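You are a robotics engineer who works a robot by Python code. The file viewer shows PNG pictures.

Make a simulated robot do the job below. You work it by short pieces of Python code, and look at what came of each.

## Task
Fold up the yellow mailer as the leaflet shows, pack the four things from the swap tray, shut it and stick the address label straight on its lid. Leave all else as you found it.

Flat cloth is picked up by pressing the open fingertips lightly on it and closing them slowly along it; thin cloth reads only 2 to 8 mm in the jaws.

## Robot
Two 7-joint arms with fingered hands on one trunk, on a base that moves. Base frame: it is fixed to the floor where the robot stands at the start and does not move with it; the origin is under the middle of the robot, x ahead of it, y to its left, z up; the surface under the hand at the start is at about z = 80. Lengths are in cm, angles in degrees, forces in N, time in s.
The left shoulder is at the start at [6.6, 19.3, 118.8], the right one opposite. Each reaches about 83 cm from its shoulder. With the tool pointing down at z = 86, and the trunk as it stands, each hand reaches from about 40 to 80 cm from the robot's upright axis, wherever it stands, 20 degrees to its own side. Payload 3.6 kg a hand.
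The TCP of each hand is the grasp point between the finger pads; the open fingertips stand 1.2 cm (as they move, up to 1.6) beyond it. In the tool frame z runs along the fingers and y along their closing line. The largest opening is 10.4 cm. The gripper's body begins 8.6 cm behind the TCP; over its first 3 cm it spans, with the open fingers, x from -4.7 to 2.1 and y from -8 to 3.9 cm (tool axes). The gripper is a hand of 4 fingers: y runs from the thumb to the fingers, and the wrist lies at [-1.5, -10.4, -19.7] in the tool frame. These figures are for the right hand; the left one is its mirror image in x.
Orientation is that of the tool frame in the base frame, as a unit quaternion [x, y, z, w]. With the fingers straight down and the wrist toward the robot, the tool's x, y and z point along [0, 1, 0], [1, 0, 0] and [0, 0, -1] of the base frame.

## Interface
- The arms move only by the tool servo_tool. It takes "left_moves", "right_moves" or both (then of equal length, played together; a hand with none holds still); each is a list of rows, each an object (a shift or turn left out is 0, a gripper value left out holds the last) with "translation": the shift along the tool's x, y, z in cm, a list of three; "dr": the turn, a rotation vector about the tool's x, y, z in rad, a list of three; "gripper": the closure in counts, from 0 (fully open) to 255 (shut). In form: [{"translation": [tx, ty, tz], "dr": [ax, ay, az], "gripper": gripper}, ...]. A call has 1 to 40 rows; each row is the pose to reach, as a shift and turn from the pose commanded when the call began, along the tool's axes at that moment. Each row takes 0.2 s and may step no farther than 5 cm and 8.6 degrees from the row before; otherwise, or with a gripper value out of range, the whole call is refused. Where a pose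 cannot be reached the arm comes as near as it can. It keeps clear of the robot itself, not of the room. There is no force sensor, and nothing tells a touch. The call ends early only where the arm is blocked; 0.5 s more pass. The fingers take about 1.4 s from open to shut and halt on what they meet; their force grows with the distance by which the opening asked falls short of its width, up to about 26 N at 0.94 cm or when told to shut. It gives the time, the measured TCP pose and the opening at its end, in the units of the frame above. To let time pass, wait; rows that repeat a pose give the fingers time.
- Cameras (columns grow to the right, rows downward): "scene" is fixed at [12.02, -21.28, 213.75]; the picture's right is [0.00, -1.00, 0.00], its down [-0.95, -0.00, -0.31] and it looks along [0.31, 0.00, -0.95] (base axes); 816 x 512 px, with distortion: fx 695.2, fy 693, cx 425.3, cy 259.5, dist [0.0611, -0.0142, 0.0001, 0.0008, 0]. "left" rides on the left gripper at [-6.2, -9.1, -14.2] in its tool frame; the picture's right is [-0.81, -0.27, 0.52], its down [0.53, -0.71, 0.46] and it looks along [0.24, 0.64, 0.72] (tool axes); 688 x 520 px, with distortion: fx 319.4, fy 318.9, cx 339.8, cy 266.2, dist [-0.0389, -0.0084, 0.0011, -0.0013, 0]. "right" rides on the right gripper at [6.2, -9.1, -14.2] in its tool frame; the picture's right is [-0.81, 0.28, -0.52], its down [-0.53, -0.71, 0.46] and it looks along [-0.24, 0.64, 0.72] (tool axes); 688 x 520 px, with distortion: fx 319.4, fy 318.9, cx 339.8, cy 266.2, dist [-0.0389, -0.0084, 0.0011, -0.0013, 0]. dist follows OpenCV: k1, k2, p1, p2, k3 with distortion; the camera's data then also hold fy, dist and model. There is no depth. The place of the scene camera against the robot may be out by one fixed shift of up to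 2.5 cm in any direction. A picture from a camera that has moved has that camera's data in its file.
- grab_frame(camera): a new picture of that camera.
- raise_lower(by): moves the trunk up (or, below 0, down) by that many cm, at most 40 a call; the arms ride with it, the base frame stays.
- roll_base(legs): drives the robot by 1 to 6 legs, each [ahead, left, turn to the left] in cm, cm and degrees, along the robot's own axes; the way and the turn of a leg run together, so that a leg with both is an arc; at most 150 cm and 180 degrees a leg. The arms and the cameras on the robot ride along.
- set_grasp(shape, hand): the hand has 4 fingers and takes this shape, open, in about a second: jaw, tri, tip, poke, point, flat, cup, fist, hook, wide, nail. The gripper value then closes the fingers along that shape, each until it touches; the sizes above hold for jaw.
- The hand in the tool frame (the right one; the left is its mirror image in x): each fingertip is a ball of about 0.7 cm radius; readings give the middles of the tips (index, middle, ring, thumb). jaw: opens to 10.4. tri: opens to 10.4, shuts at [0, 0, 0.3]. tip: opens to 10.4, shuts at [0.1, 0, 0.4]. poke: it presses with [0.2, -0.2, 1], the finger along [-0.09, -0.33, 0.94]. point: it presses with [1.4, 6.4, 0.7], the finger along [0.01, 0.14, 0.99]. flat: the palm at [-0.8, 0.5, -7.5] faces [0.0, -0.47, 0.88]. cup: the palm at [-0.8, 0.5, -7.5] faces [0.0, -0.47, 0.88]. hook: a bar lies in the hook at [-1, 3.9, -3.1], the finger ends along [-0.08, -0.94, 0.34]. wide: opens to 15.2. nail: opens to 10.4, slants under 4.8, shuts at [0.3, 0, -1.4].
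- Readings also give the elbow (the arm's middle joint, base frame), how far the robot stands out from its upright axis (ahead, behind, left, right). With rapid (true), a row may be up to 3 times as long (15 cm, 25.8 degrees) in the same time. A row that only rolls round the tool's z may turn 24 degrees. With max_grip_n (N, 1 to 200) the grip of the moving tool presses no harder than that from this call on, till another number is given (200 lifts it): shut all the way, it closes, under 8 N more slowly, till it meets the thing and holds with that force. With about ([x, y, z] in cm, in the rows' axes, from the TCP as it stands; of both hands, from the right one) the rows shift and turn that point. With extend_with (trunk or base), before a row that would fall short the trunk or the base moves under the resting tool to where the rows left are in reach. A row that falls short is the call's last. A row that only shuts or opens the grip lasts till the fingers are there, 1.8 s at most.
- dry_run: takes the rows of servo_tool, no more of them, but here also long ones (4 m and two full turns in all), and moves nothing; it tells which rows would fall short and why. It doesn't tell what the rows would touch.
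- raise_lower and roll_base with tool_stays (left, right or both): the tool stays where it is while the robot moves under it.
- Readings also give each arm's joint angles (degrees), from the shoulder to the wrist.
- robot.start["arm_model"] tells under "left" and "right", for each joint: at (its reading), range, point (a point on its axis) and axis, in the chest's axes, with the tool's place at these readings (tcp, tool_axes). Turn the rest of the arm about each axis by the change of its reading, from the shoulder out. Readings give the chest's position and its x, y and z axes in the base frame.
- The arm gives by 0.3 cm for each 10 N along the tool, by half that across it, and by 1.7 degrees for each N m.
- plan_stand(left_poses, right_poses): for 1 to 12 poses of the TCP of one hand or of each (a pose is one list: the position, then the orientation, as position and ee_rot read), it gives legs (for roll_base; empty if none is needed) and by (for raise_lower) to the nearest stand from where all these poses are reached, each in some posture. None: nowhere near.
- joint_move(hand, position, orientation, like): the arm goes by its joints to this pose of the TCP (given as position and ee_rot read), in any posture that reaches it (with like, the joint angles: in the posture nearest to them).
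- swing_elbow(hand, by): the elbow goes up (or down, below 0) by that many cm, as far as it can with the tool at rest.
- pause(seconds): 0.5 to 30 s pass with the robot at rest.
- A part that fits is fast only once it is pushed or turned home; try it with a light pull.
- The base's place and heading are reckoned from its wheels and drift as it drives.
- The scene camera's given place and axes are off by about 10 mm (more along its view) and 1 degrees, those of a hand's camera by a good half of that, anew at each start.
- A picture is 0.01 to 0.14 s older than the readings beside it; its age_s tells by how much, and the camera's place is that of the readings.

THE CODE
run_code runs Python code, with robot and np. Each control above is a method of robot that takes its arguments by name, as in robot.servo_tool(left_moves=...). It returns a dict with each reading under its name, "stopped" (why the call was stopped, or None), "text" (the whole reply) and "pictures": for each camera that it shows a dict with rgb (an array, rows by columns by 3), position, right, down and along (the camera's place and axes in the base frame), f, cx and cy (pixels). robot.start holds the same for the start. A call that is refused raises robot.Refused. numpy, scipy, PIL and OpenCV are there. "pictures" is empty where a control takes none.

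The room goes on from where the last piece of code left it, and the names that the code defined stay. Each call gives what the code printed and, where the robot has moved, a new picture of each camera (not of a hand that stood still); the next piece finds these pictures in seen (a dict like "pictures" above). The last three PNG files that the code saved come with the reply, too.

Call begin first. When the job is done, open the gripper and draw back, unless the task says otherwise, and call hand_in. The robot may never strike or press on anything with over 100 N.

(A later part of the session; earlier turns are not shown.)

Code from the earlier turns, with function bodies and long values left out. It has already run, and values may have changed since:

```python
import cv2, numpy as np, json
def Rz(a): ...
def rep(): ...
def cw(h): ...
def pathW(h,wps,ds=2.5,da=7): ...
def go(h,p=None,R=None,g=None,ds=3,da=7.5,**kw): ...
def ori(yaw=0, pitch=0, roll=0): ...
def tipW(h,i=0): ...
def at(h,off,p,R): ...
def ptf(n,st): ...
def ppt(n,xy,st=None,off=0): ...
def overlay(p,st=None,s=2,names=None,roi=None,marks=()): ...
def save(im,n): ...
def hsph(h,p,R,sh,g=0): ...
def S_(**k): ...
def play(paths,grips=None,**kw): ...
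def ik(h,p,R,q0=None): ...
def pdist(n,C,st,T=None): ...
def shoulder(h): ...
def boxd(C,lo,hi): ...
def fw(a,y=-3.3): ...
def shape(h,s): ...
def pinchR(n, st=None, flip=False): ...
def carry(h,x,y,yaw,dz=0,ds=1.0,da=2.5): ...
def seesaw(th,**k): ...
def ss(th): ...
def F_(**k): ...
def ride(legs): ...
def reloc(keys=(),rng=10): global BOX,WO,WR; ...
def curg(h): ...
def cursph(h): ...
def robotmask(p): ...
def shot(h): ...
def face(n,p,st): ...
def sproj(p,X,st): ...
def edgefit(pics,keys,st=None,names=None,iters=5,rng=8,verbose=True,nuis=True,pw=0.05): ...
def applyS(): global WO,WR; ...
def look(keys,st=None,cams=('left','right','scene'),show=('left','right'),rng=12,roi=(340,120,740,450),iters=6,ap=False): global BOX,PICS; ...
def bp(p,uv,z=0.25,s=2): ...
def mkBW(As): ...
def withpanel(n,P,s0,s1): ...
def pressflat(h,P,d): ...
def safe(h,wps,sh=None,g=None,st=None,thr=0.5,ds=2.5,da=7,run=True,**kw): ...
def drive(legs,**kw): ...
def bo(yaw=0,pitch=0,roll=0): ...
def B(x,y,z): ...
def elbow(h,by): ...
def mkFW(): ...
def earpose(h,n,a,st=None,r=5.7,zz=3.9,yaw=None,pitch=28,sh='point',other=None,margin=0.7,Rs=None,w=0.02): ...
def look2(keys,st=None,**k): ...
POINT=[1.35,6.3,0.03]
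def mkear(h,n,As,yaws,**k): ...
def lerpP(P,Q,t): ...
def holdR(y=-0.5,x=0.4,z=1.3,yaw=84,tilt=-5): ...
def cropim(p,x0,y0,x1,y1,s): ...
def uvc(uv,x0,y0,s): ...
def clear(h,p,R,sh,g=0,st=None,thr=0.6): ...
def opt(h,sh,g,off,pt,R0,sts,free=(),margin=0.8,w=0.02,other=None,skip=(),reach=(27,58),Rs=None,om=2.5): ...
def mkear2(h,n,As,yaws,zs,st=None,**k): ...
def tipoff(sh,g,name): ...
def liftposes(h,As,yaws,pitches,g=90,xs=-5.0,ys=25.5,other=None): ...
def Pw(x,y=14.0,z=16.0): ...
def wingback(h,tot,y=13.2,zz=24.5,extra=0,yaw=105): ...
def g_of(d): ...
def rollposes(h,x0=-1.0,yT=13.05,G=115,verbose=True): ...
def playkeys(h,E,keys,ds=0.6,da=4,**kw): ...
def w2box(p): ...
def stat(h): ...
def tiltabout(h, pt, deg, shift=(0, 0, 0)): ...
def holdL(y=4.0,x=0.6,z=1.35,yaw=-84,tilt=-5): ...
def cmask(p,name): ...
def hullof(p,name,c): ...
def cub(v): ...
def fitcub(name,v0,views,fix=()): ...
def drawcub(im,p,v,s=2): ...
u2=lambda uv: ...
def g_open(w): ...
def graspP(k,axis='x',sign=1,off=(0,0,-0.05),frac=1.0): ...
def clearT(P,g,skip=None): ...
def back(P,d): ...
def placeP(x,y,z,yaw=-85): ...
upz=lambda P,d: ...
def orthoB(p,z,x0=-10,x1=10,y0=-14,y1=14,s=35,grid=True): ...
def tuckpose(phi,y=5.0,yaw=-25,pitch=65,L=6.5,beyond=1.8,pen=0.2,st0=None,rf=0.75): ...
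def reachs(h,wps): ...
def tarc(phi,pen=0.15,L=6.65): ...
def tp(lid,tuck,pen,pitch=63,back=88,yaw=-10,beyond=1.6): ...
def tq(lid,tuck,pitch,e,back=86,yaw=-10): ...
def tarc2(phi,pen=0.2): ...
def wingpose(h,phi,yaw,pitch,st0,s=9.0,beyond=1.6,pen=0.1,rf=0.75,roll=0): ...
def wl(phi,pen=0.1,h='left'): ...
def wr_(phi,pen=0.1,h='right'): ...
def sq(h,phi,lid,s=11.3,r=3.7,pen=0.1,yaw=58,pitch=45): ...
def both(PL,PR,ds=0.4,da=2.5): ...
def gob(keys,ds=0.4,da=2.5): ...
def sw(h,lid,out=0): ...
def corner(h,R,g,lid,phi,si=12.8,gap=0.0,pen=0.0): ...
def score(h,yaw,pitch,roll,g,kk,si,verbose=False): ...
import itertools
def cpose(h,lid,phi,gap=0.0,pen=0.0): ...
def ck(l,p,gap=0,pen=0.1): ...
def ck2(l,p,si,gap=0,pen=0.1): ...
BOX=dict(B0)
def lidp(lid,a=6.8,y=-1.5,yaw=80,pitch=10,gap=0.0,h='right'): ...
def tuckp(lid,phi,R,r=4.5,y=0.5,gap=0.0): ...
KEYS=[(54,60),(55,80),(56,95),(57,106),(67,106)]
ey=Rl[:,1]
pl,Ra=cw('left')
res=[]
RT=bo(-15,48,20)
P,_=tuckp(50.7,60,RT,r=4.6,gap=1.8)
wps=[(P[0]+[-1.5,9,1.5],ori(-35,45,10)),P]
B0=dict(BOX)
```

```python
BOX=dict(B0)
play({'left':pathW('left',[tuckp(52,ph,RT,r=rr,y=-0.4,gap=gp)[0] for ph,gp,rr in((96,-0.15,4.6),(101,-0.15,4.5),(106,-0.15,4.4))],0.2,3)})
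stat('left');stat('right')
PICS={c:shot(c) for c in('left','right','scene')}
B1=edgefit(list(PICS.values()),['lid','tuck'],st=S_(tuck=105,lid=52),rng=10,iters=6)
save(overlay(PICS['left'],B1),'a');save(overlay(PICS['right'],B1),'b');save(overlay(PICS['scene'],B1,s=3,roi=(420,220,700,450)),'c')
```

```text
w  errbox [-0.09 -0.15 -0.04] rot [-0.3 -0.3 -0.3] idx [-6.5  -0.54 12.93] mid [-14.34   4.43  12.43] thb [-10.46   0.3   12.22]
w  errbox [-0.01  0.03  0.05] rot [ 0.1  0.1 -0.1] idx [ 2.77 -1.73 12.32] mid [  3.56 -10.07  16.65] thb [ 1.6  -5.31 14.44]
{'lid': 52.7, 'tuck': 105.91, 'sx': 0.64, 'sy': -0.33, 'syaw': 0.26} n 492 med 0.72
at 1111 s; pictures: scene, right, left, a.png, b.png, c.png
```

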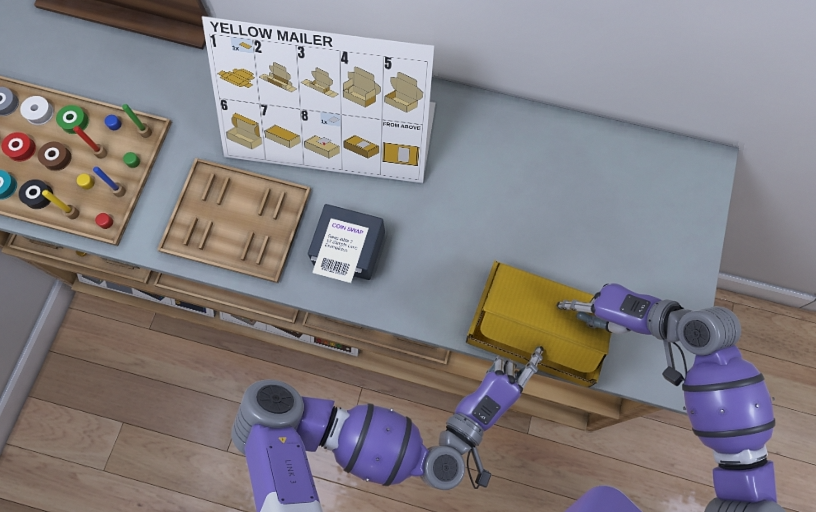

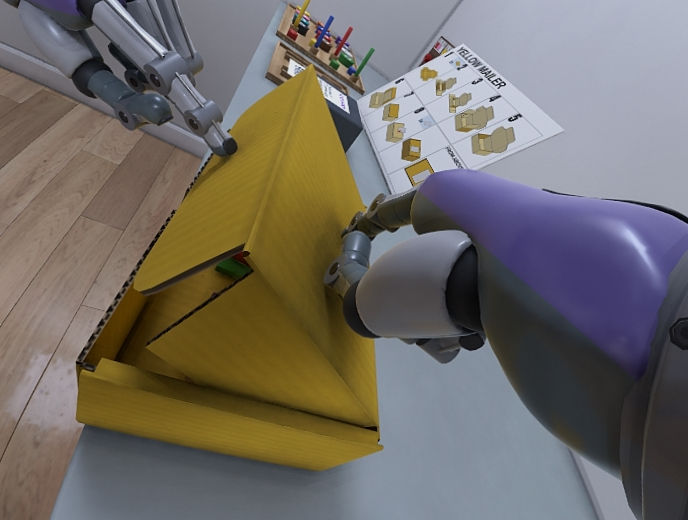

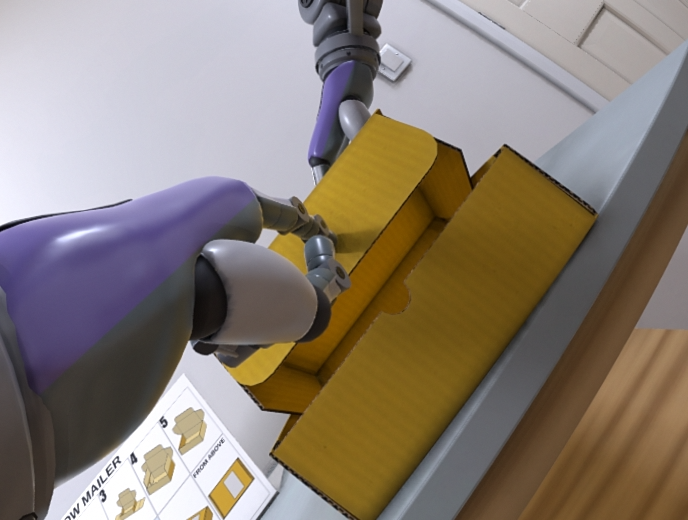

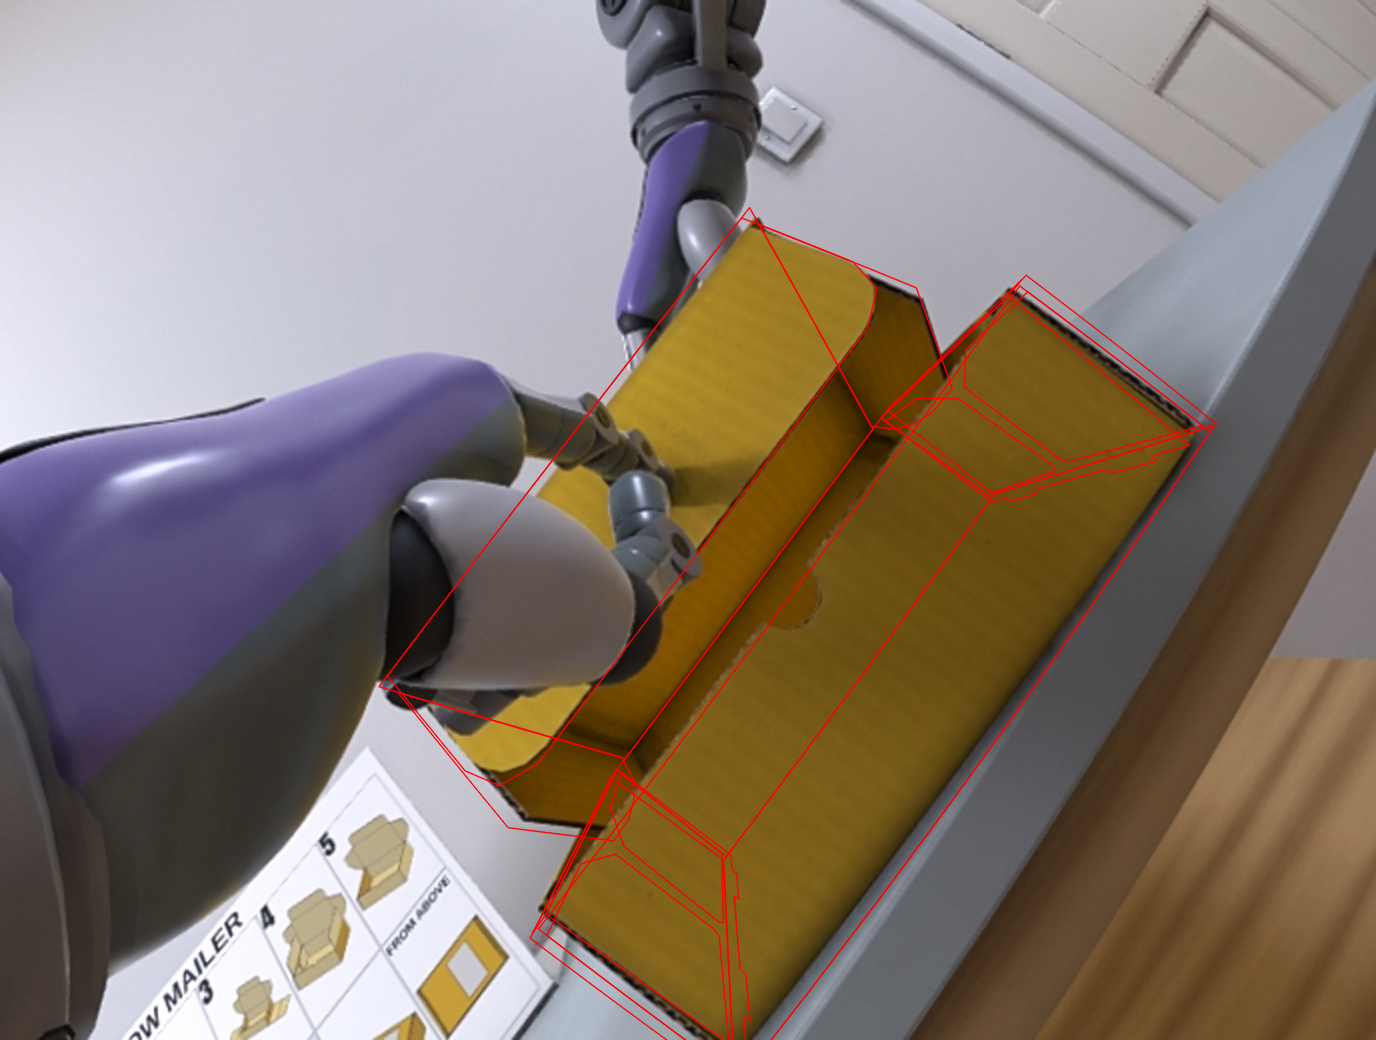

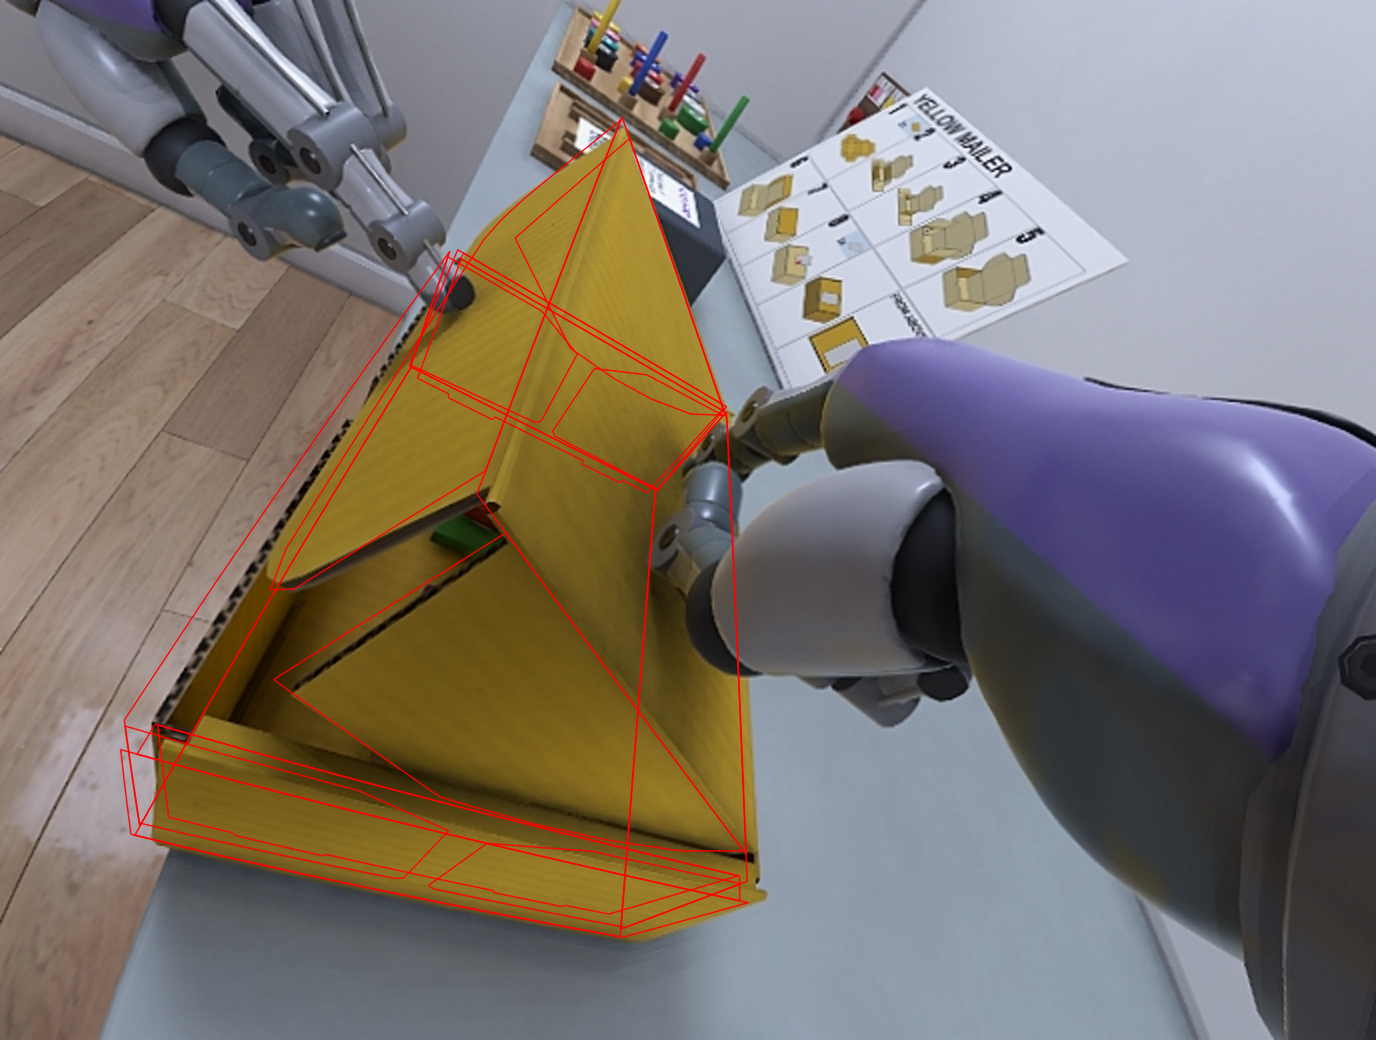

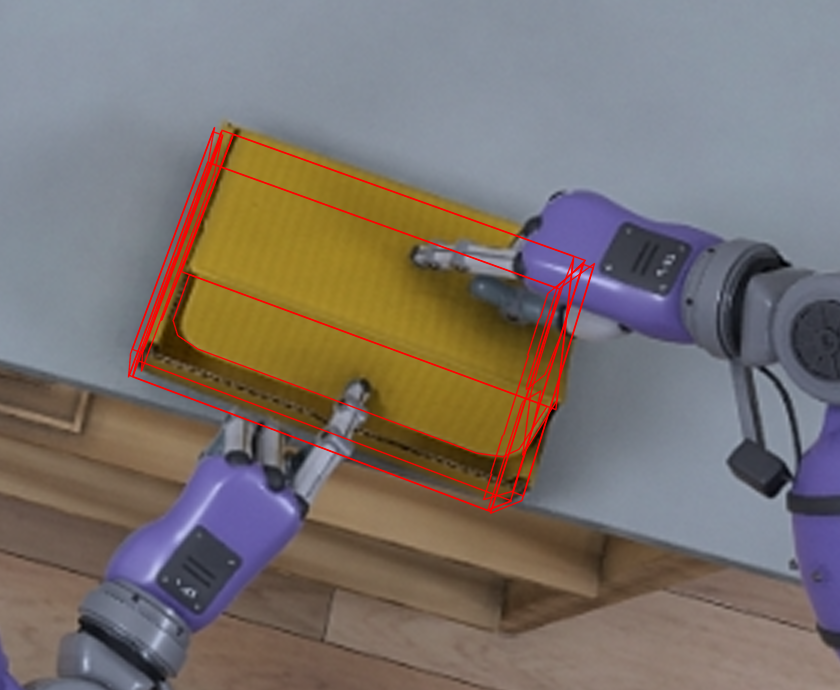

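```python
def fit2(keys,st,rng=8,sv=True):
    global PICS
    PICS={c:shot(c) for c in('left','right','scene')}
    B1=edgefit(list(PICS.values()),keys,st=st,rng=rng,iters=6)
    if sv: save(overlay(PICS['left'],B1),'a');save(overlay(PICS['right'],B1),'b');save(overlay(PICS['scene'],B1,s=3,roi=(420,200,720,450)),'c')
    return B1
B1=fit2(['x','y','yaw','lid','tuck'],S_(x=-6.65,y=-3.3,yaw=-5.5,lid=54.5,tuck=98))
for h,k in(('left','tuck'),('right','lid')):
    Rk,tk=ptf(k,B1);print(h,np.round((tipW(h,0)-tk)@Rk,2))
```

```text
{'x': -6.66, 'y': -3.18, 'yaw': -5.7, 'lid': 54.98, 'tuck': 98.79, 'sx': -0.02, 'sy': -0.32, 'syaw': 0.28} n 565 med 0.78
left [34.01 -0.58 -0.97]
right [22.34 -1.76 -0.71]
at 1111 s; pictures: a.png, b.png, c.png
```

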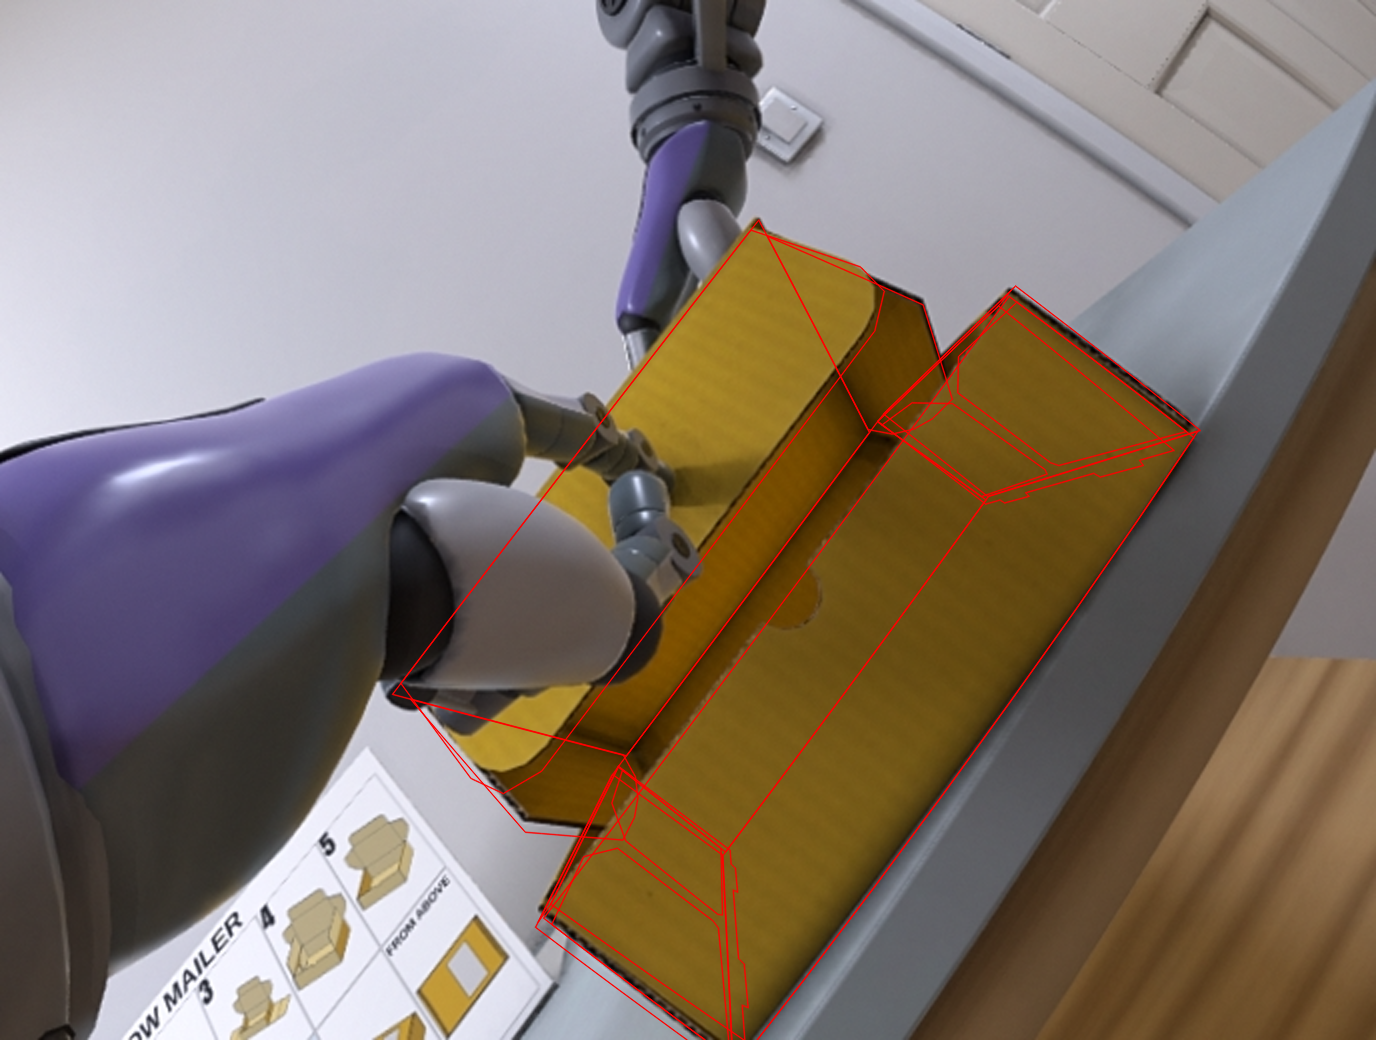

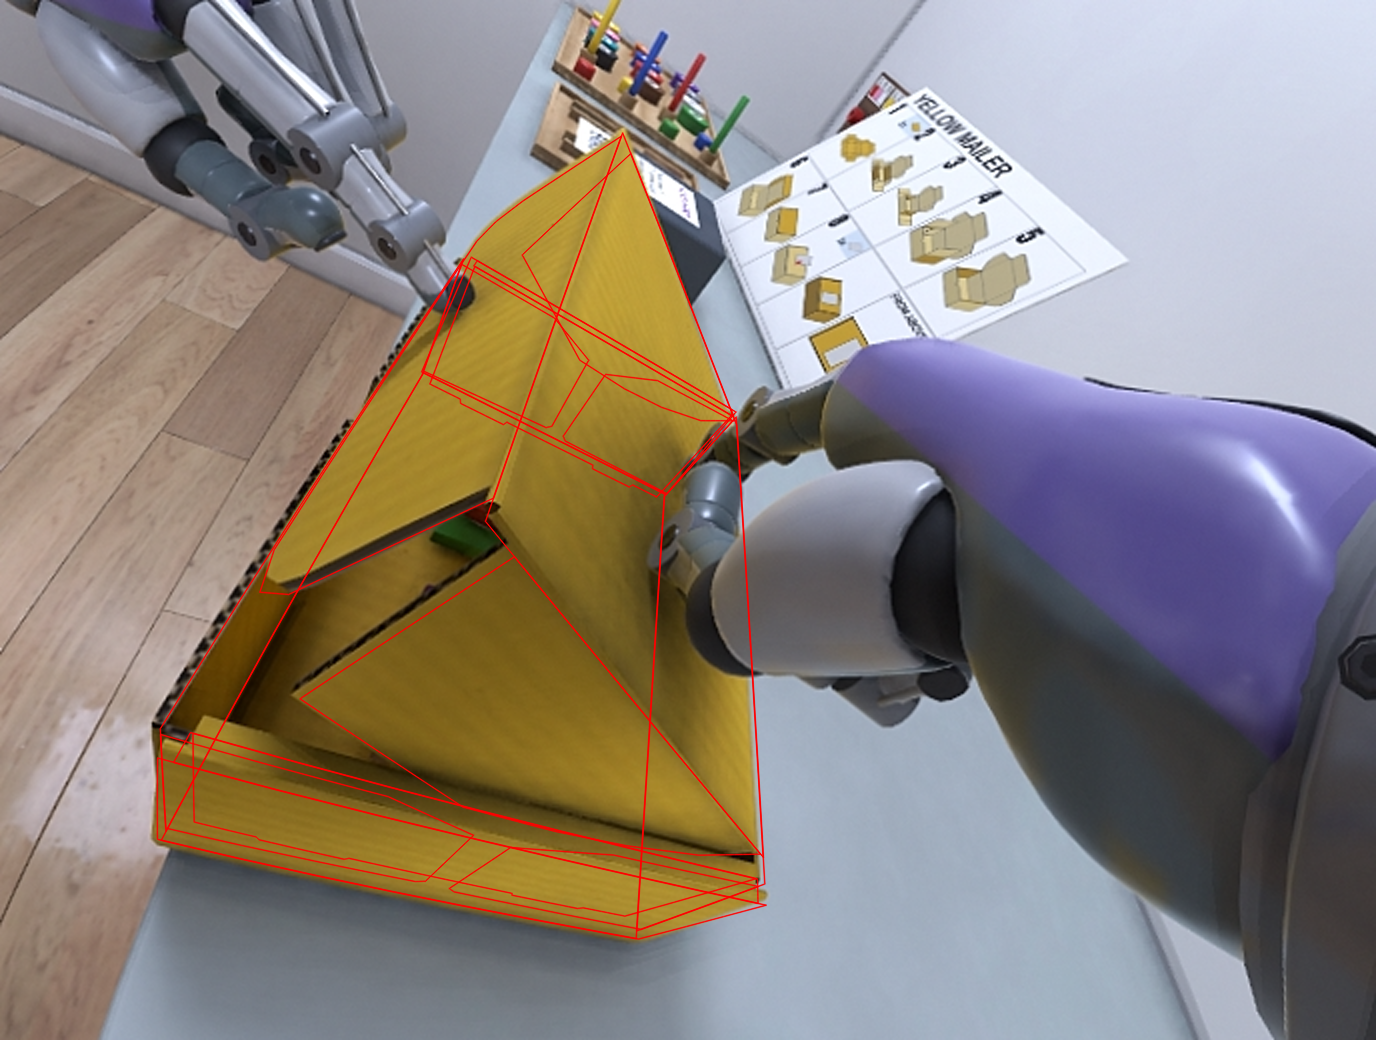

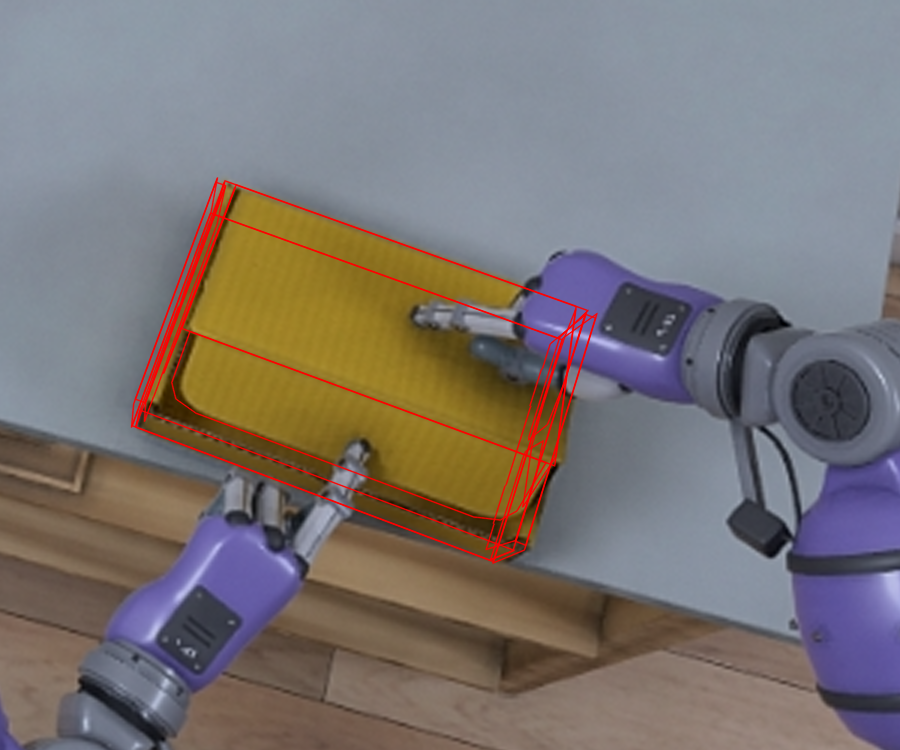

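```python
BOX.update(x=-6.66,y=-3.2,yaw=-5.65,lid=55,tuck=99);B0=dict(BOX)
P,_=tuckp(55.5,111,RT,r=4.1,y=-0.5,gap=-0.1);print(P[0]-cw('left')[0])
go('left',*P,ds=0.4);stat('left');stat('right')
B1=fit2(['x','y','yaw','lid','tuck'],S_(x=-6.3,lid=57,tuck=104))
for h,k in(('left','tuck'),('right','lid')):
    Rk,tk=ptf(k,B1);print(h,np.round((tipW(h,0)-tk)@Rk,2))
```

```text
[ 0.71 -0.16 -0.73]
w  errbox [-0.05  0.06 -0.15] rot [-0.3 -0.2 -0.4] idx [-6.36 -0.41 11.95] mid [-14.22   4.56  11.6 ] thb [-10.36   0.42  11.38]
w  errbox [ 0.08 -0.02  0.04] rot [ 0.2  0.2 -0.1] idx [ 2.08 -1.89 12.38] mid [  2.99 -10.14  16.63] thb [ 1.03 -5.38 14.43]
{'x': -6.06, 'y': -3.23, 'yaw': -6.15, 'lid': 57.68, 'tuck': 104.71, 'sx': 0.09, 'sy': -0.34, 'syaw': 0.32} n 579 med 0.79
left [34.01 -0.5  -0.87]
right [22.85 -1.91 -0.77]
at 1112 s; pictures: scene, left, a.png, b.png, c.png
```

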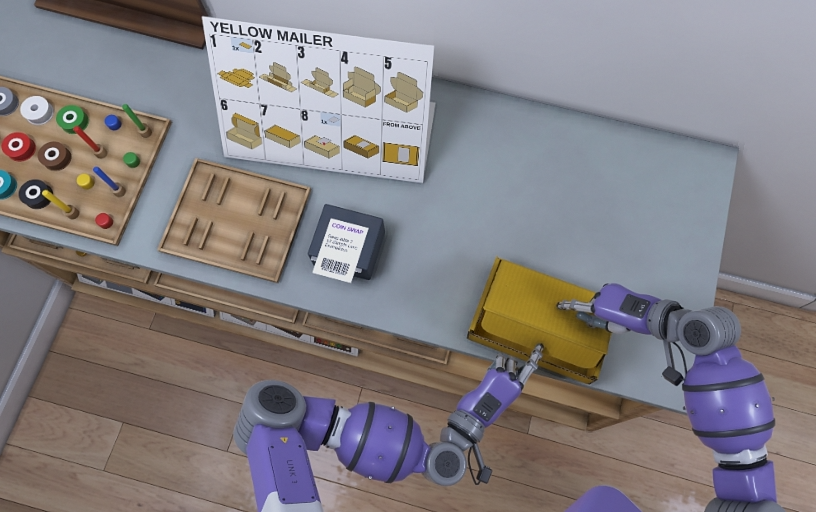

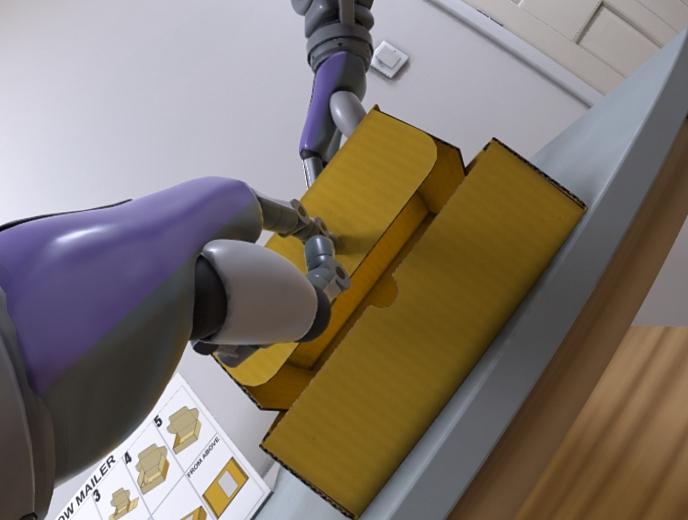

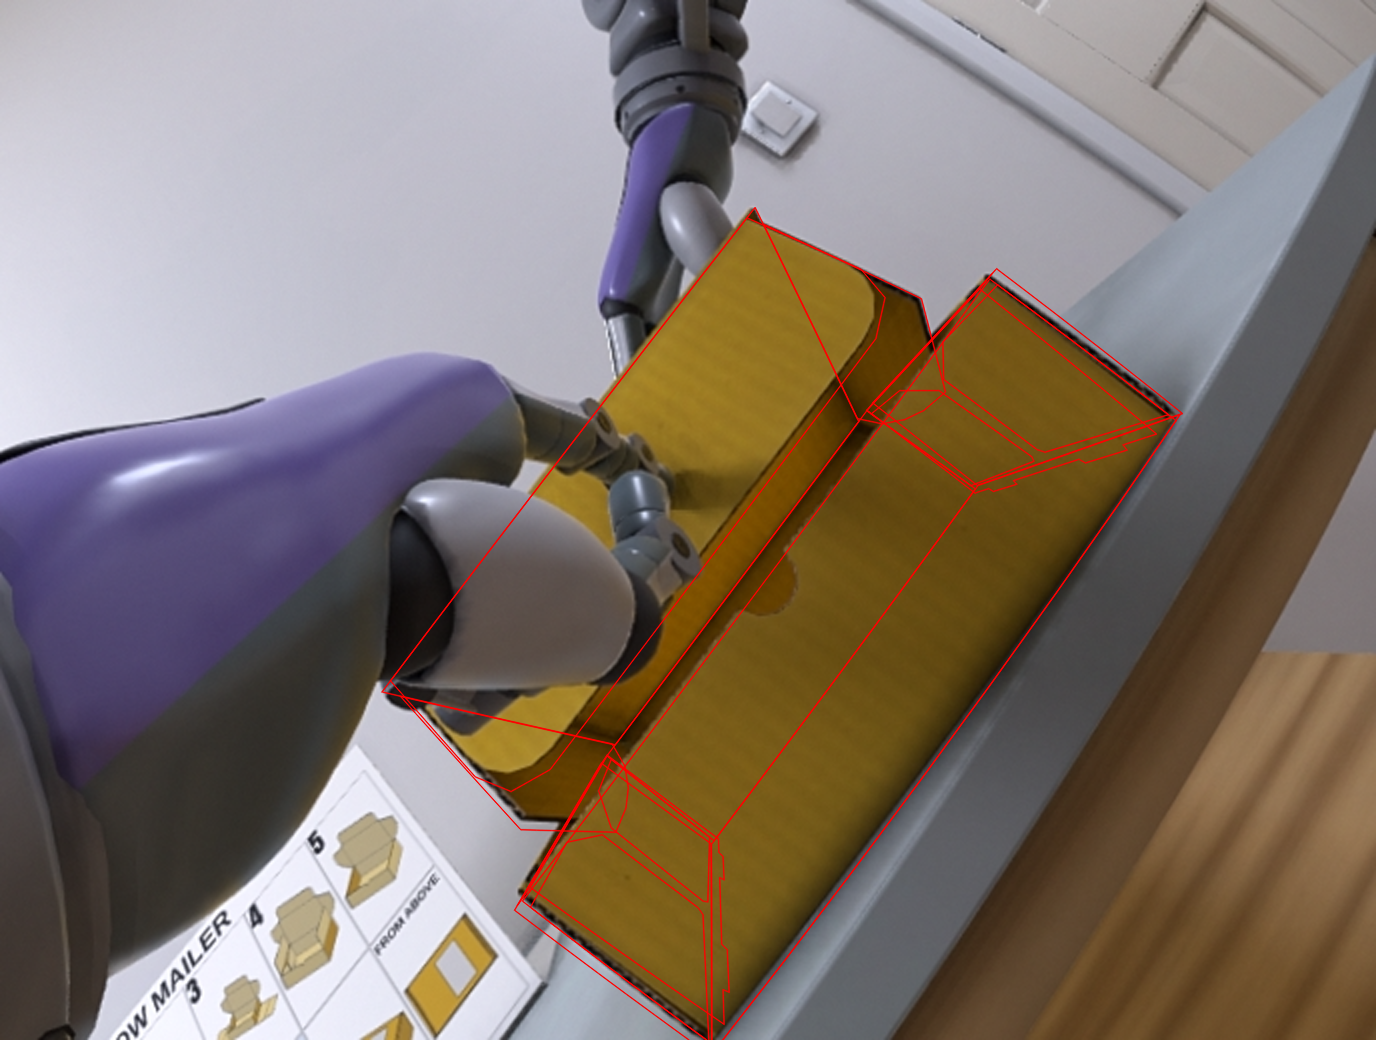

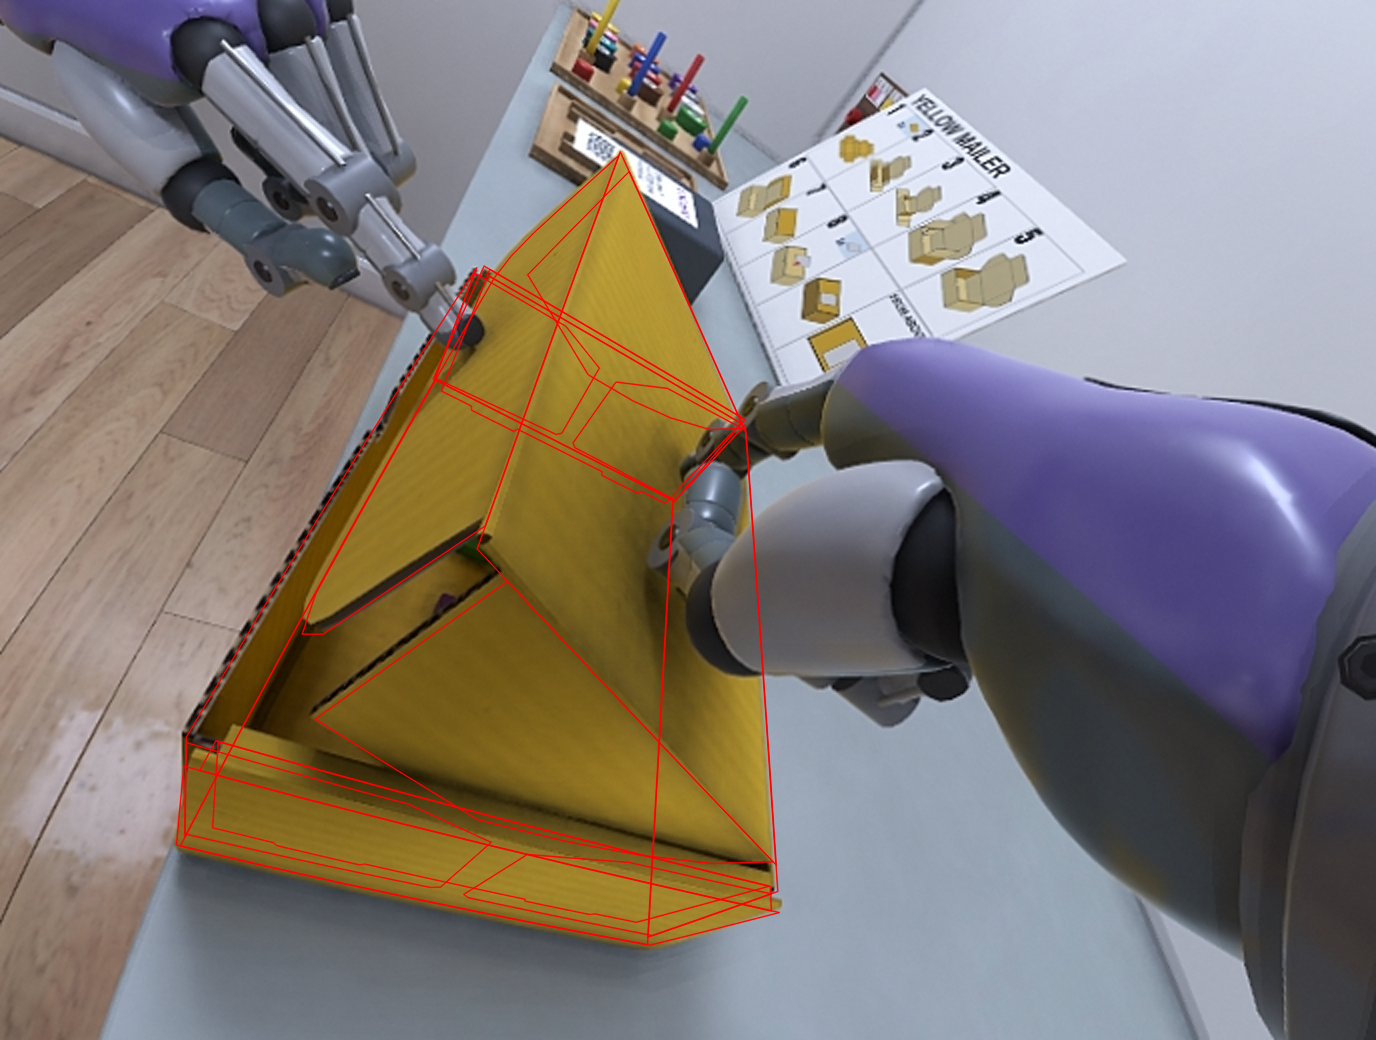

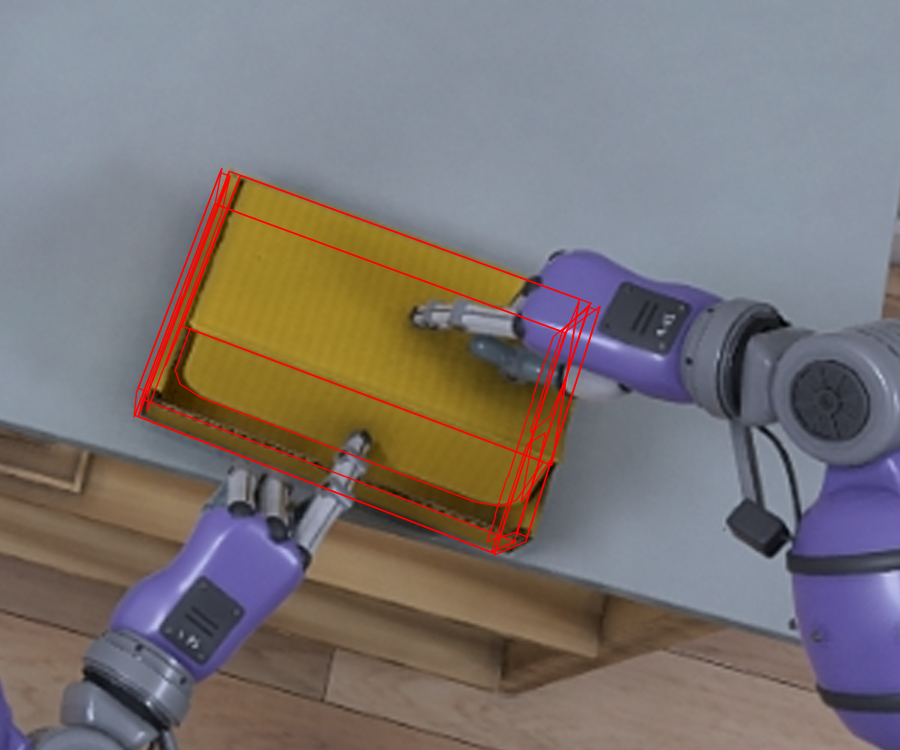

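```python
BOX.update(x=-6.06,y=-3.25,yaw=-6.0,lid=57.7,tuck=105);B0=dict(BOX)
Rr=cw('right')[1]
def kk_(l,ph,dx,r,a):
    BOX['x']=B0['x']+dx
    PL=tuckp(l,ph,RT,r=r,y=-0.4,gap=-0.05)[0]
    PR=at('right',POINT,ppt('lid',(14.9+a,-1.7),S_(lid=l),-0.72),Rr);BOX['x']=B0['x']
    return PL,PR
K=[kk_(61,106,0.15,4.05,8.0),kk_(65,106,0.3,3.95,8.1),kk_(68,105,0.4,3.85,8.2),kk_(71.5,104,0.45,3.75,8.3)]
print([np.round(k[0][0]-cw('left')[0],2) for k in K],[np.round(k[1][0]-cw('right')[0],2) for k in K])
gob(K,ds=0.3)
stat('left');stat('right')
B1=fit2(['x','y','yaw','lid','tuck'],S_(x=-5.6,lid=71,tuck=104))
```

```text
[array([-0.01,  0.17, -1.17]), array([-0.06,  0.19, -2.11]), array([-0.14,  0.21, -2.77]), array([-0.24,  0.22, -3.58])] [array([-0.1 ,  0.2 , -0.25]), array([-0.34,  0.24, -0.68]), array([-0.54,  0.27, -1.01]), array([-0.8 ,  0.31, -1.43])]
w  errbox [-0.13  0.04 -0.05] rot [-0.2 -0.3 -0.1] idx [-7.39 -0.26  8.58] mid [-15.21   4.61   8.11] thb [-11.3    0.51   7.9 ]
w  errbox [0.13 0.07 0.05] rot [ 0.3  0.1 -0.1] idx [ 0.71 -1.58 10.96] mid [ 1.66 -9.83 15.2 ] thb [-0.32 -5.08 13.01]
{'x': -5.54, 'y': -3.3, 'yaw': -7.35, 'lid': 71.49, 'tuck': 109.04, 'sx': 0.24, 'sy': -0.27, 'syaw': 0.28} n 542 med 0.7
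at 1116 s; pictures: scene, right, left, a.png, b.png, c.png
```

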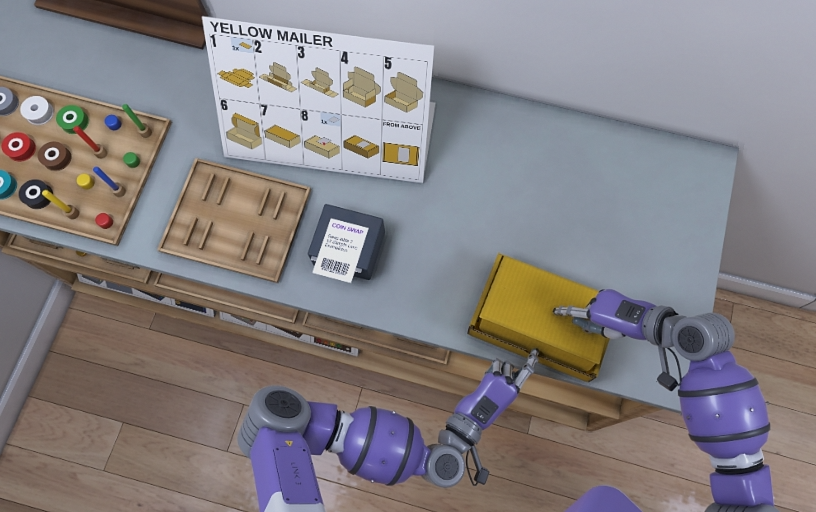

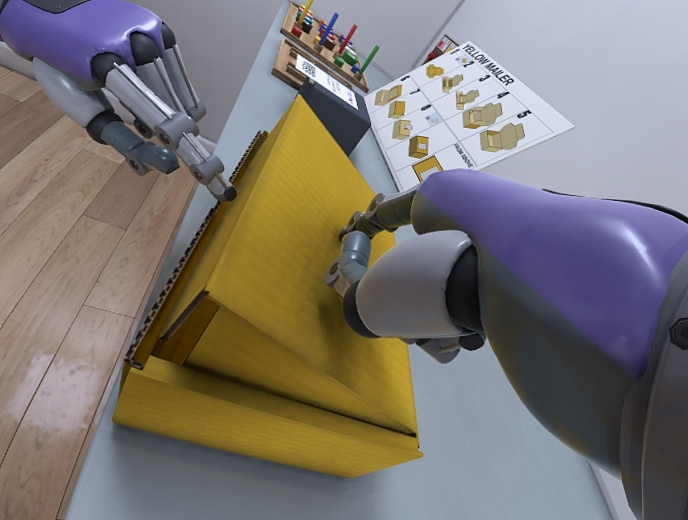

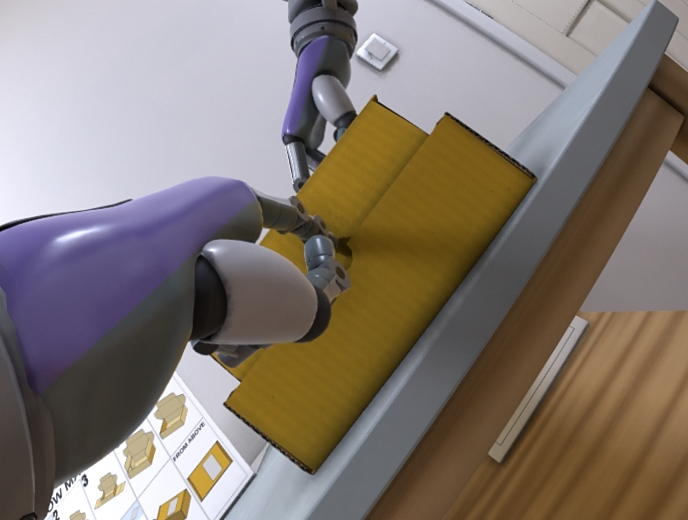

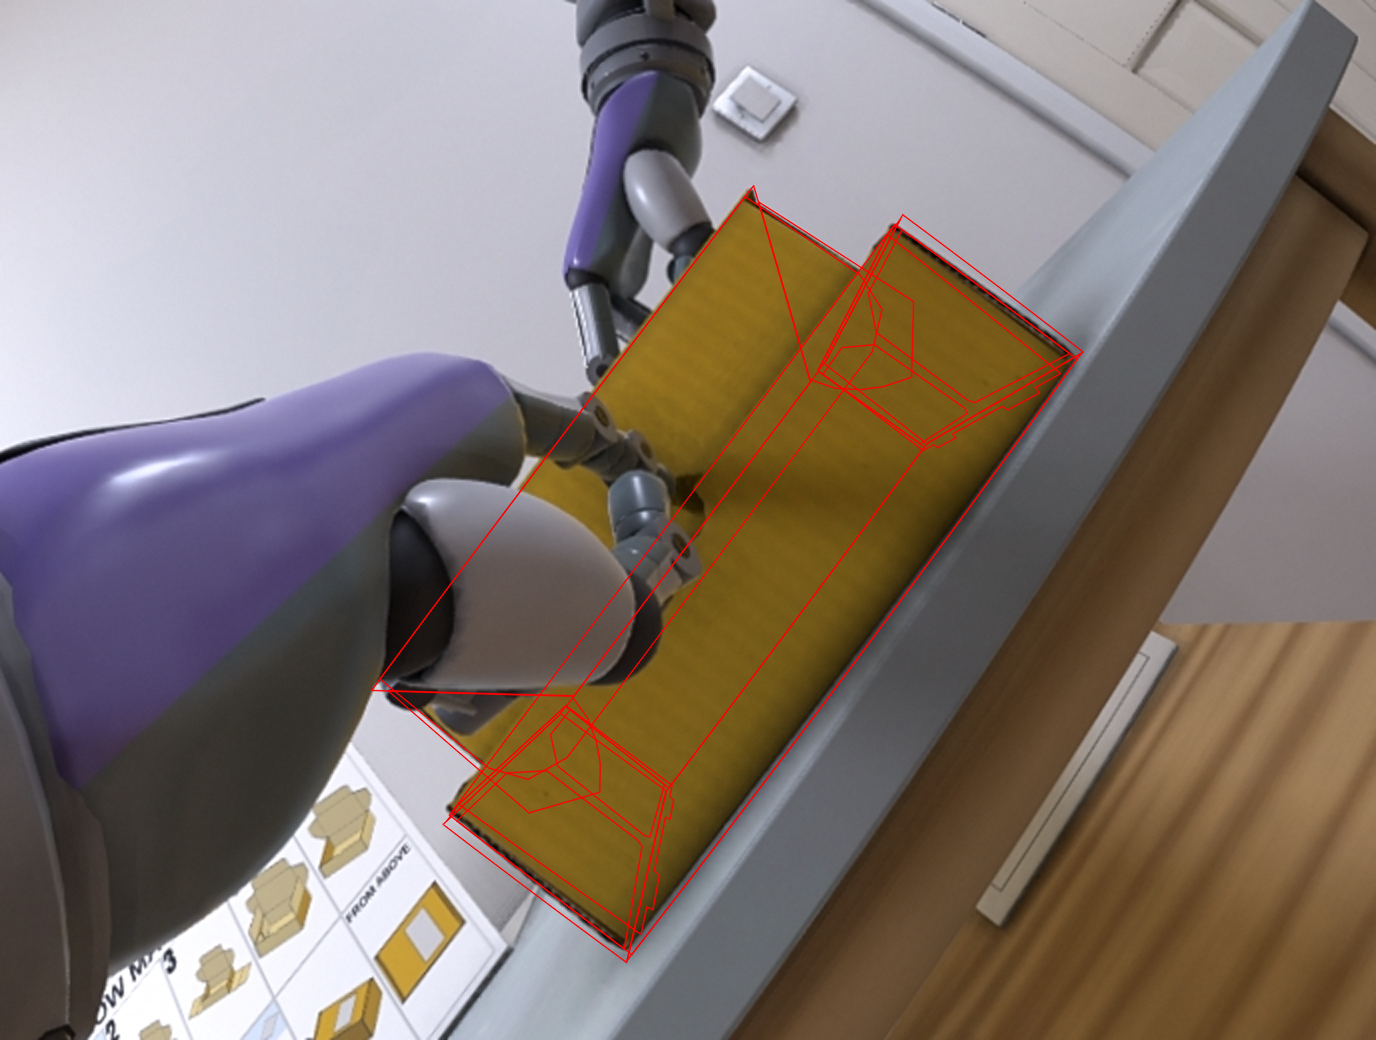

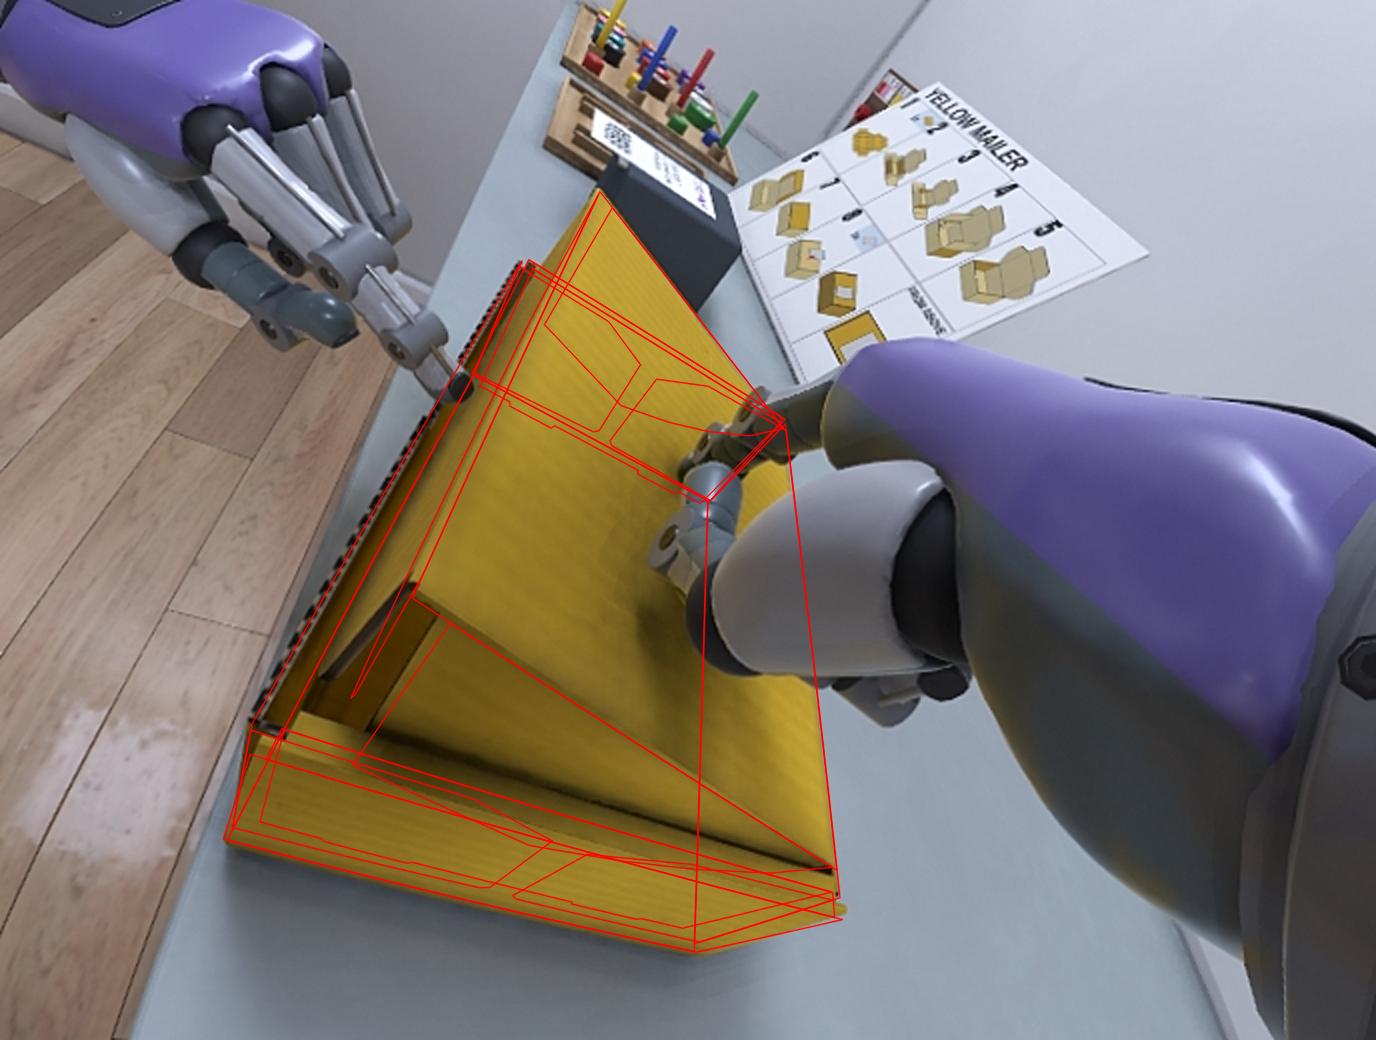

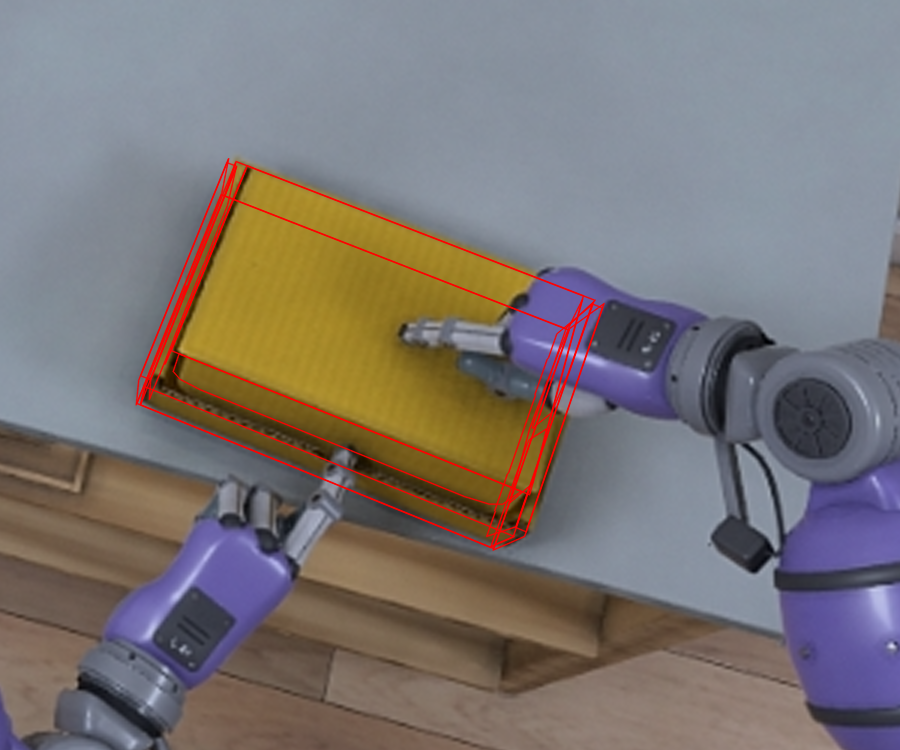

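```python
BOX.update(x=-5.45,y=-3.35,yaw=-7.2,lid=71.3,tuck=100);B0=dict(BOX)
def rp(l,a,y=-1.6,off=-0.75): return at('right',POINT,ppt('lid',(14.9+a,y),S_(lid=l),off),Rr)
pl,Ra=cw('left');ex=Rz(BOX['yaw'])@[1.,0,0]
gob([((pl-ex*0.5+[0,0,-0.1],Ra),rp(73.5,8.4)),((pl-ex*1.6+[0,0,0.2],Ra),rp(76,8.5))],ds=0.25)
go('left',pl-ex*3.0+[0,1,1.0],Ra,ds=1)
play({'right':pathW('right',[rp(81,8.6),rp(86,8.7)],0.25,3)})
stat('right')
B1=fit2(['x','y','yaw','lid','front'],S_(lid=85,tuck=92,front=85))
```

```text
w  errbox [ 0.03 -0.04  0.15] rot [ 0.3 -0.  -0. ] idx [-0.96 -1.75  9.03] mid [ 0.27 -9.87 13.36] thb [-1.81 -5.16 11.17]
{'x': -5.69, 'y': -3.24, 'yaw': -7.44, 'lid': 83.73, 'front': 87.52, 'sx': 0.25, 'sy': -0.32, 'syaw': 0.35} n 641 med 0.86
at 1121 s; pictures: scene, right, left, a.png, b.png, c.png
```

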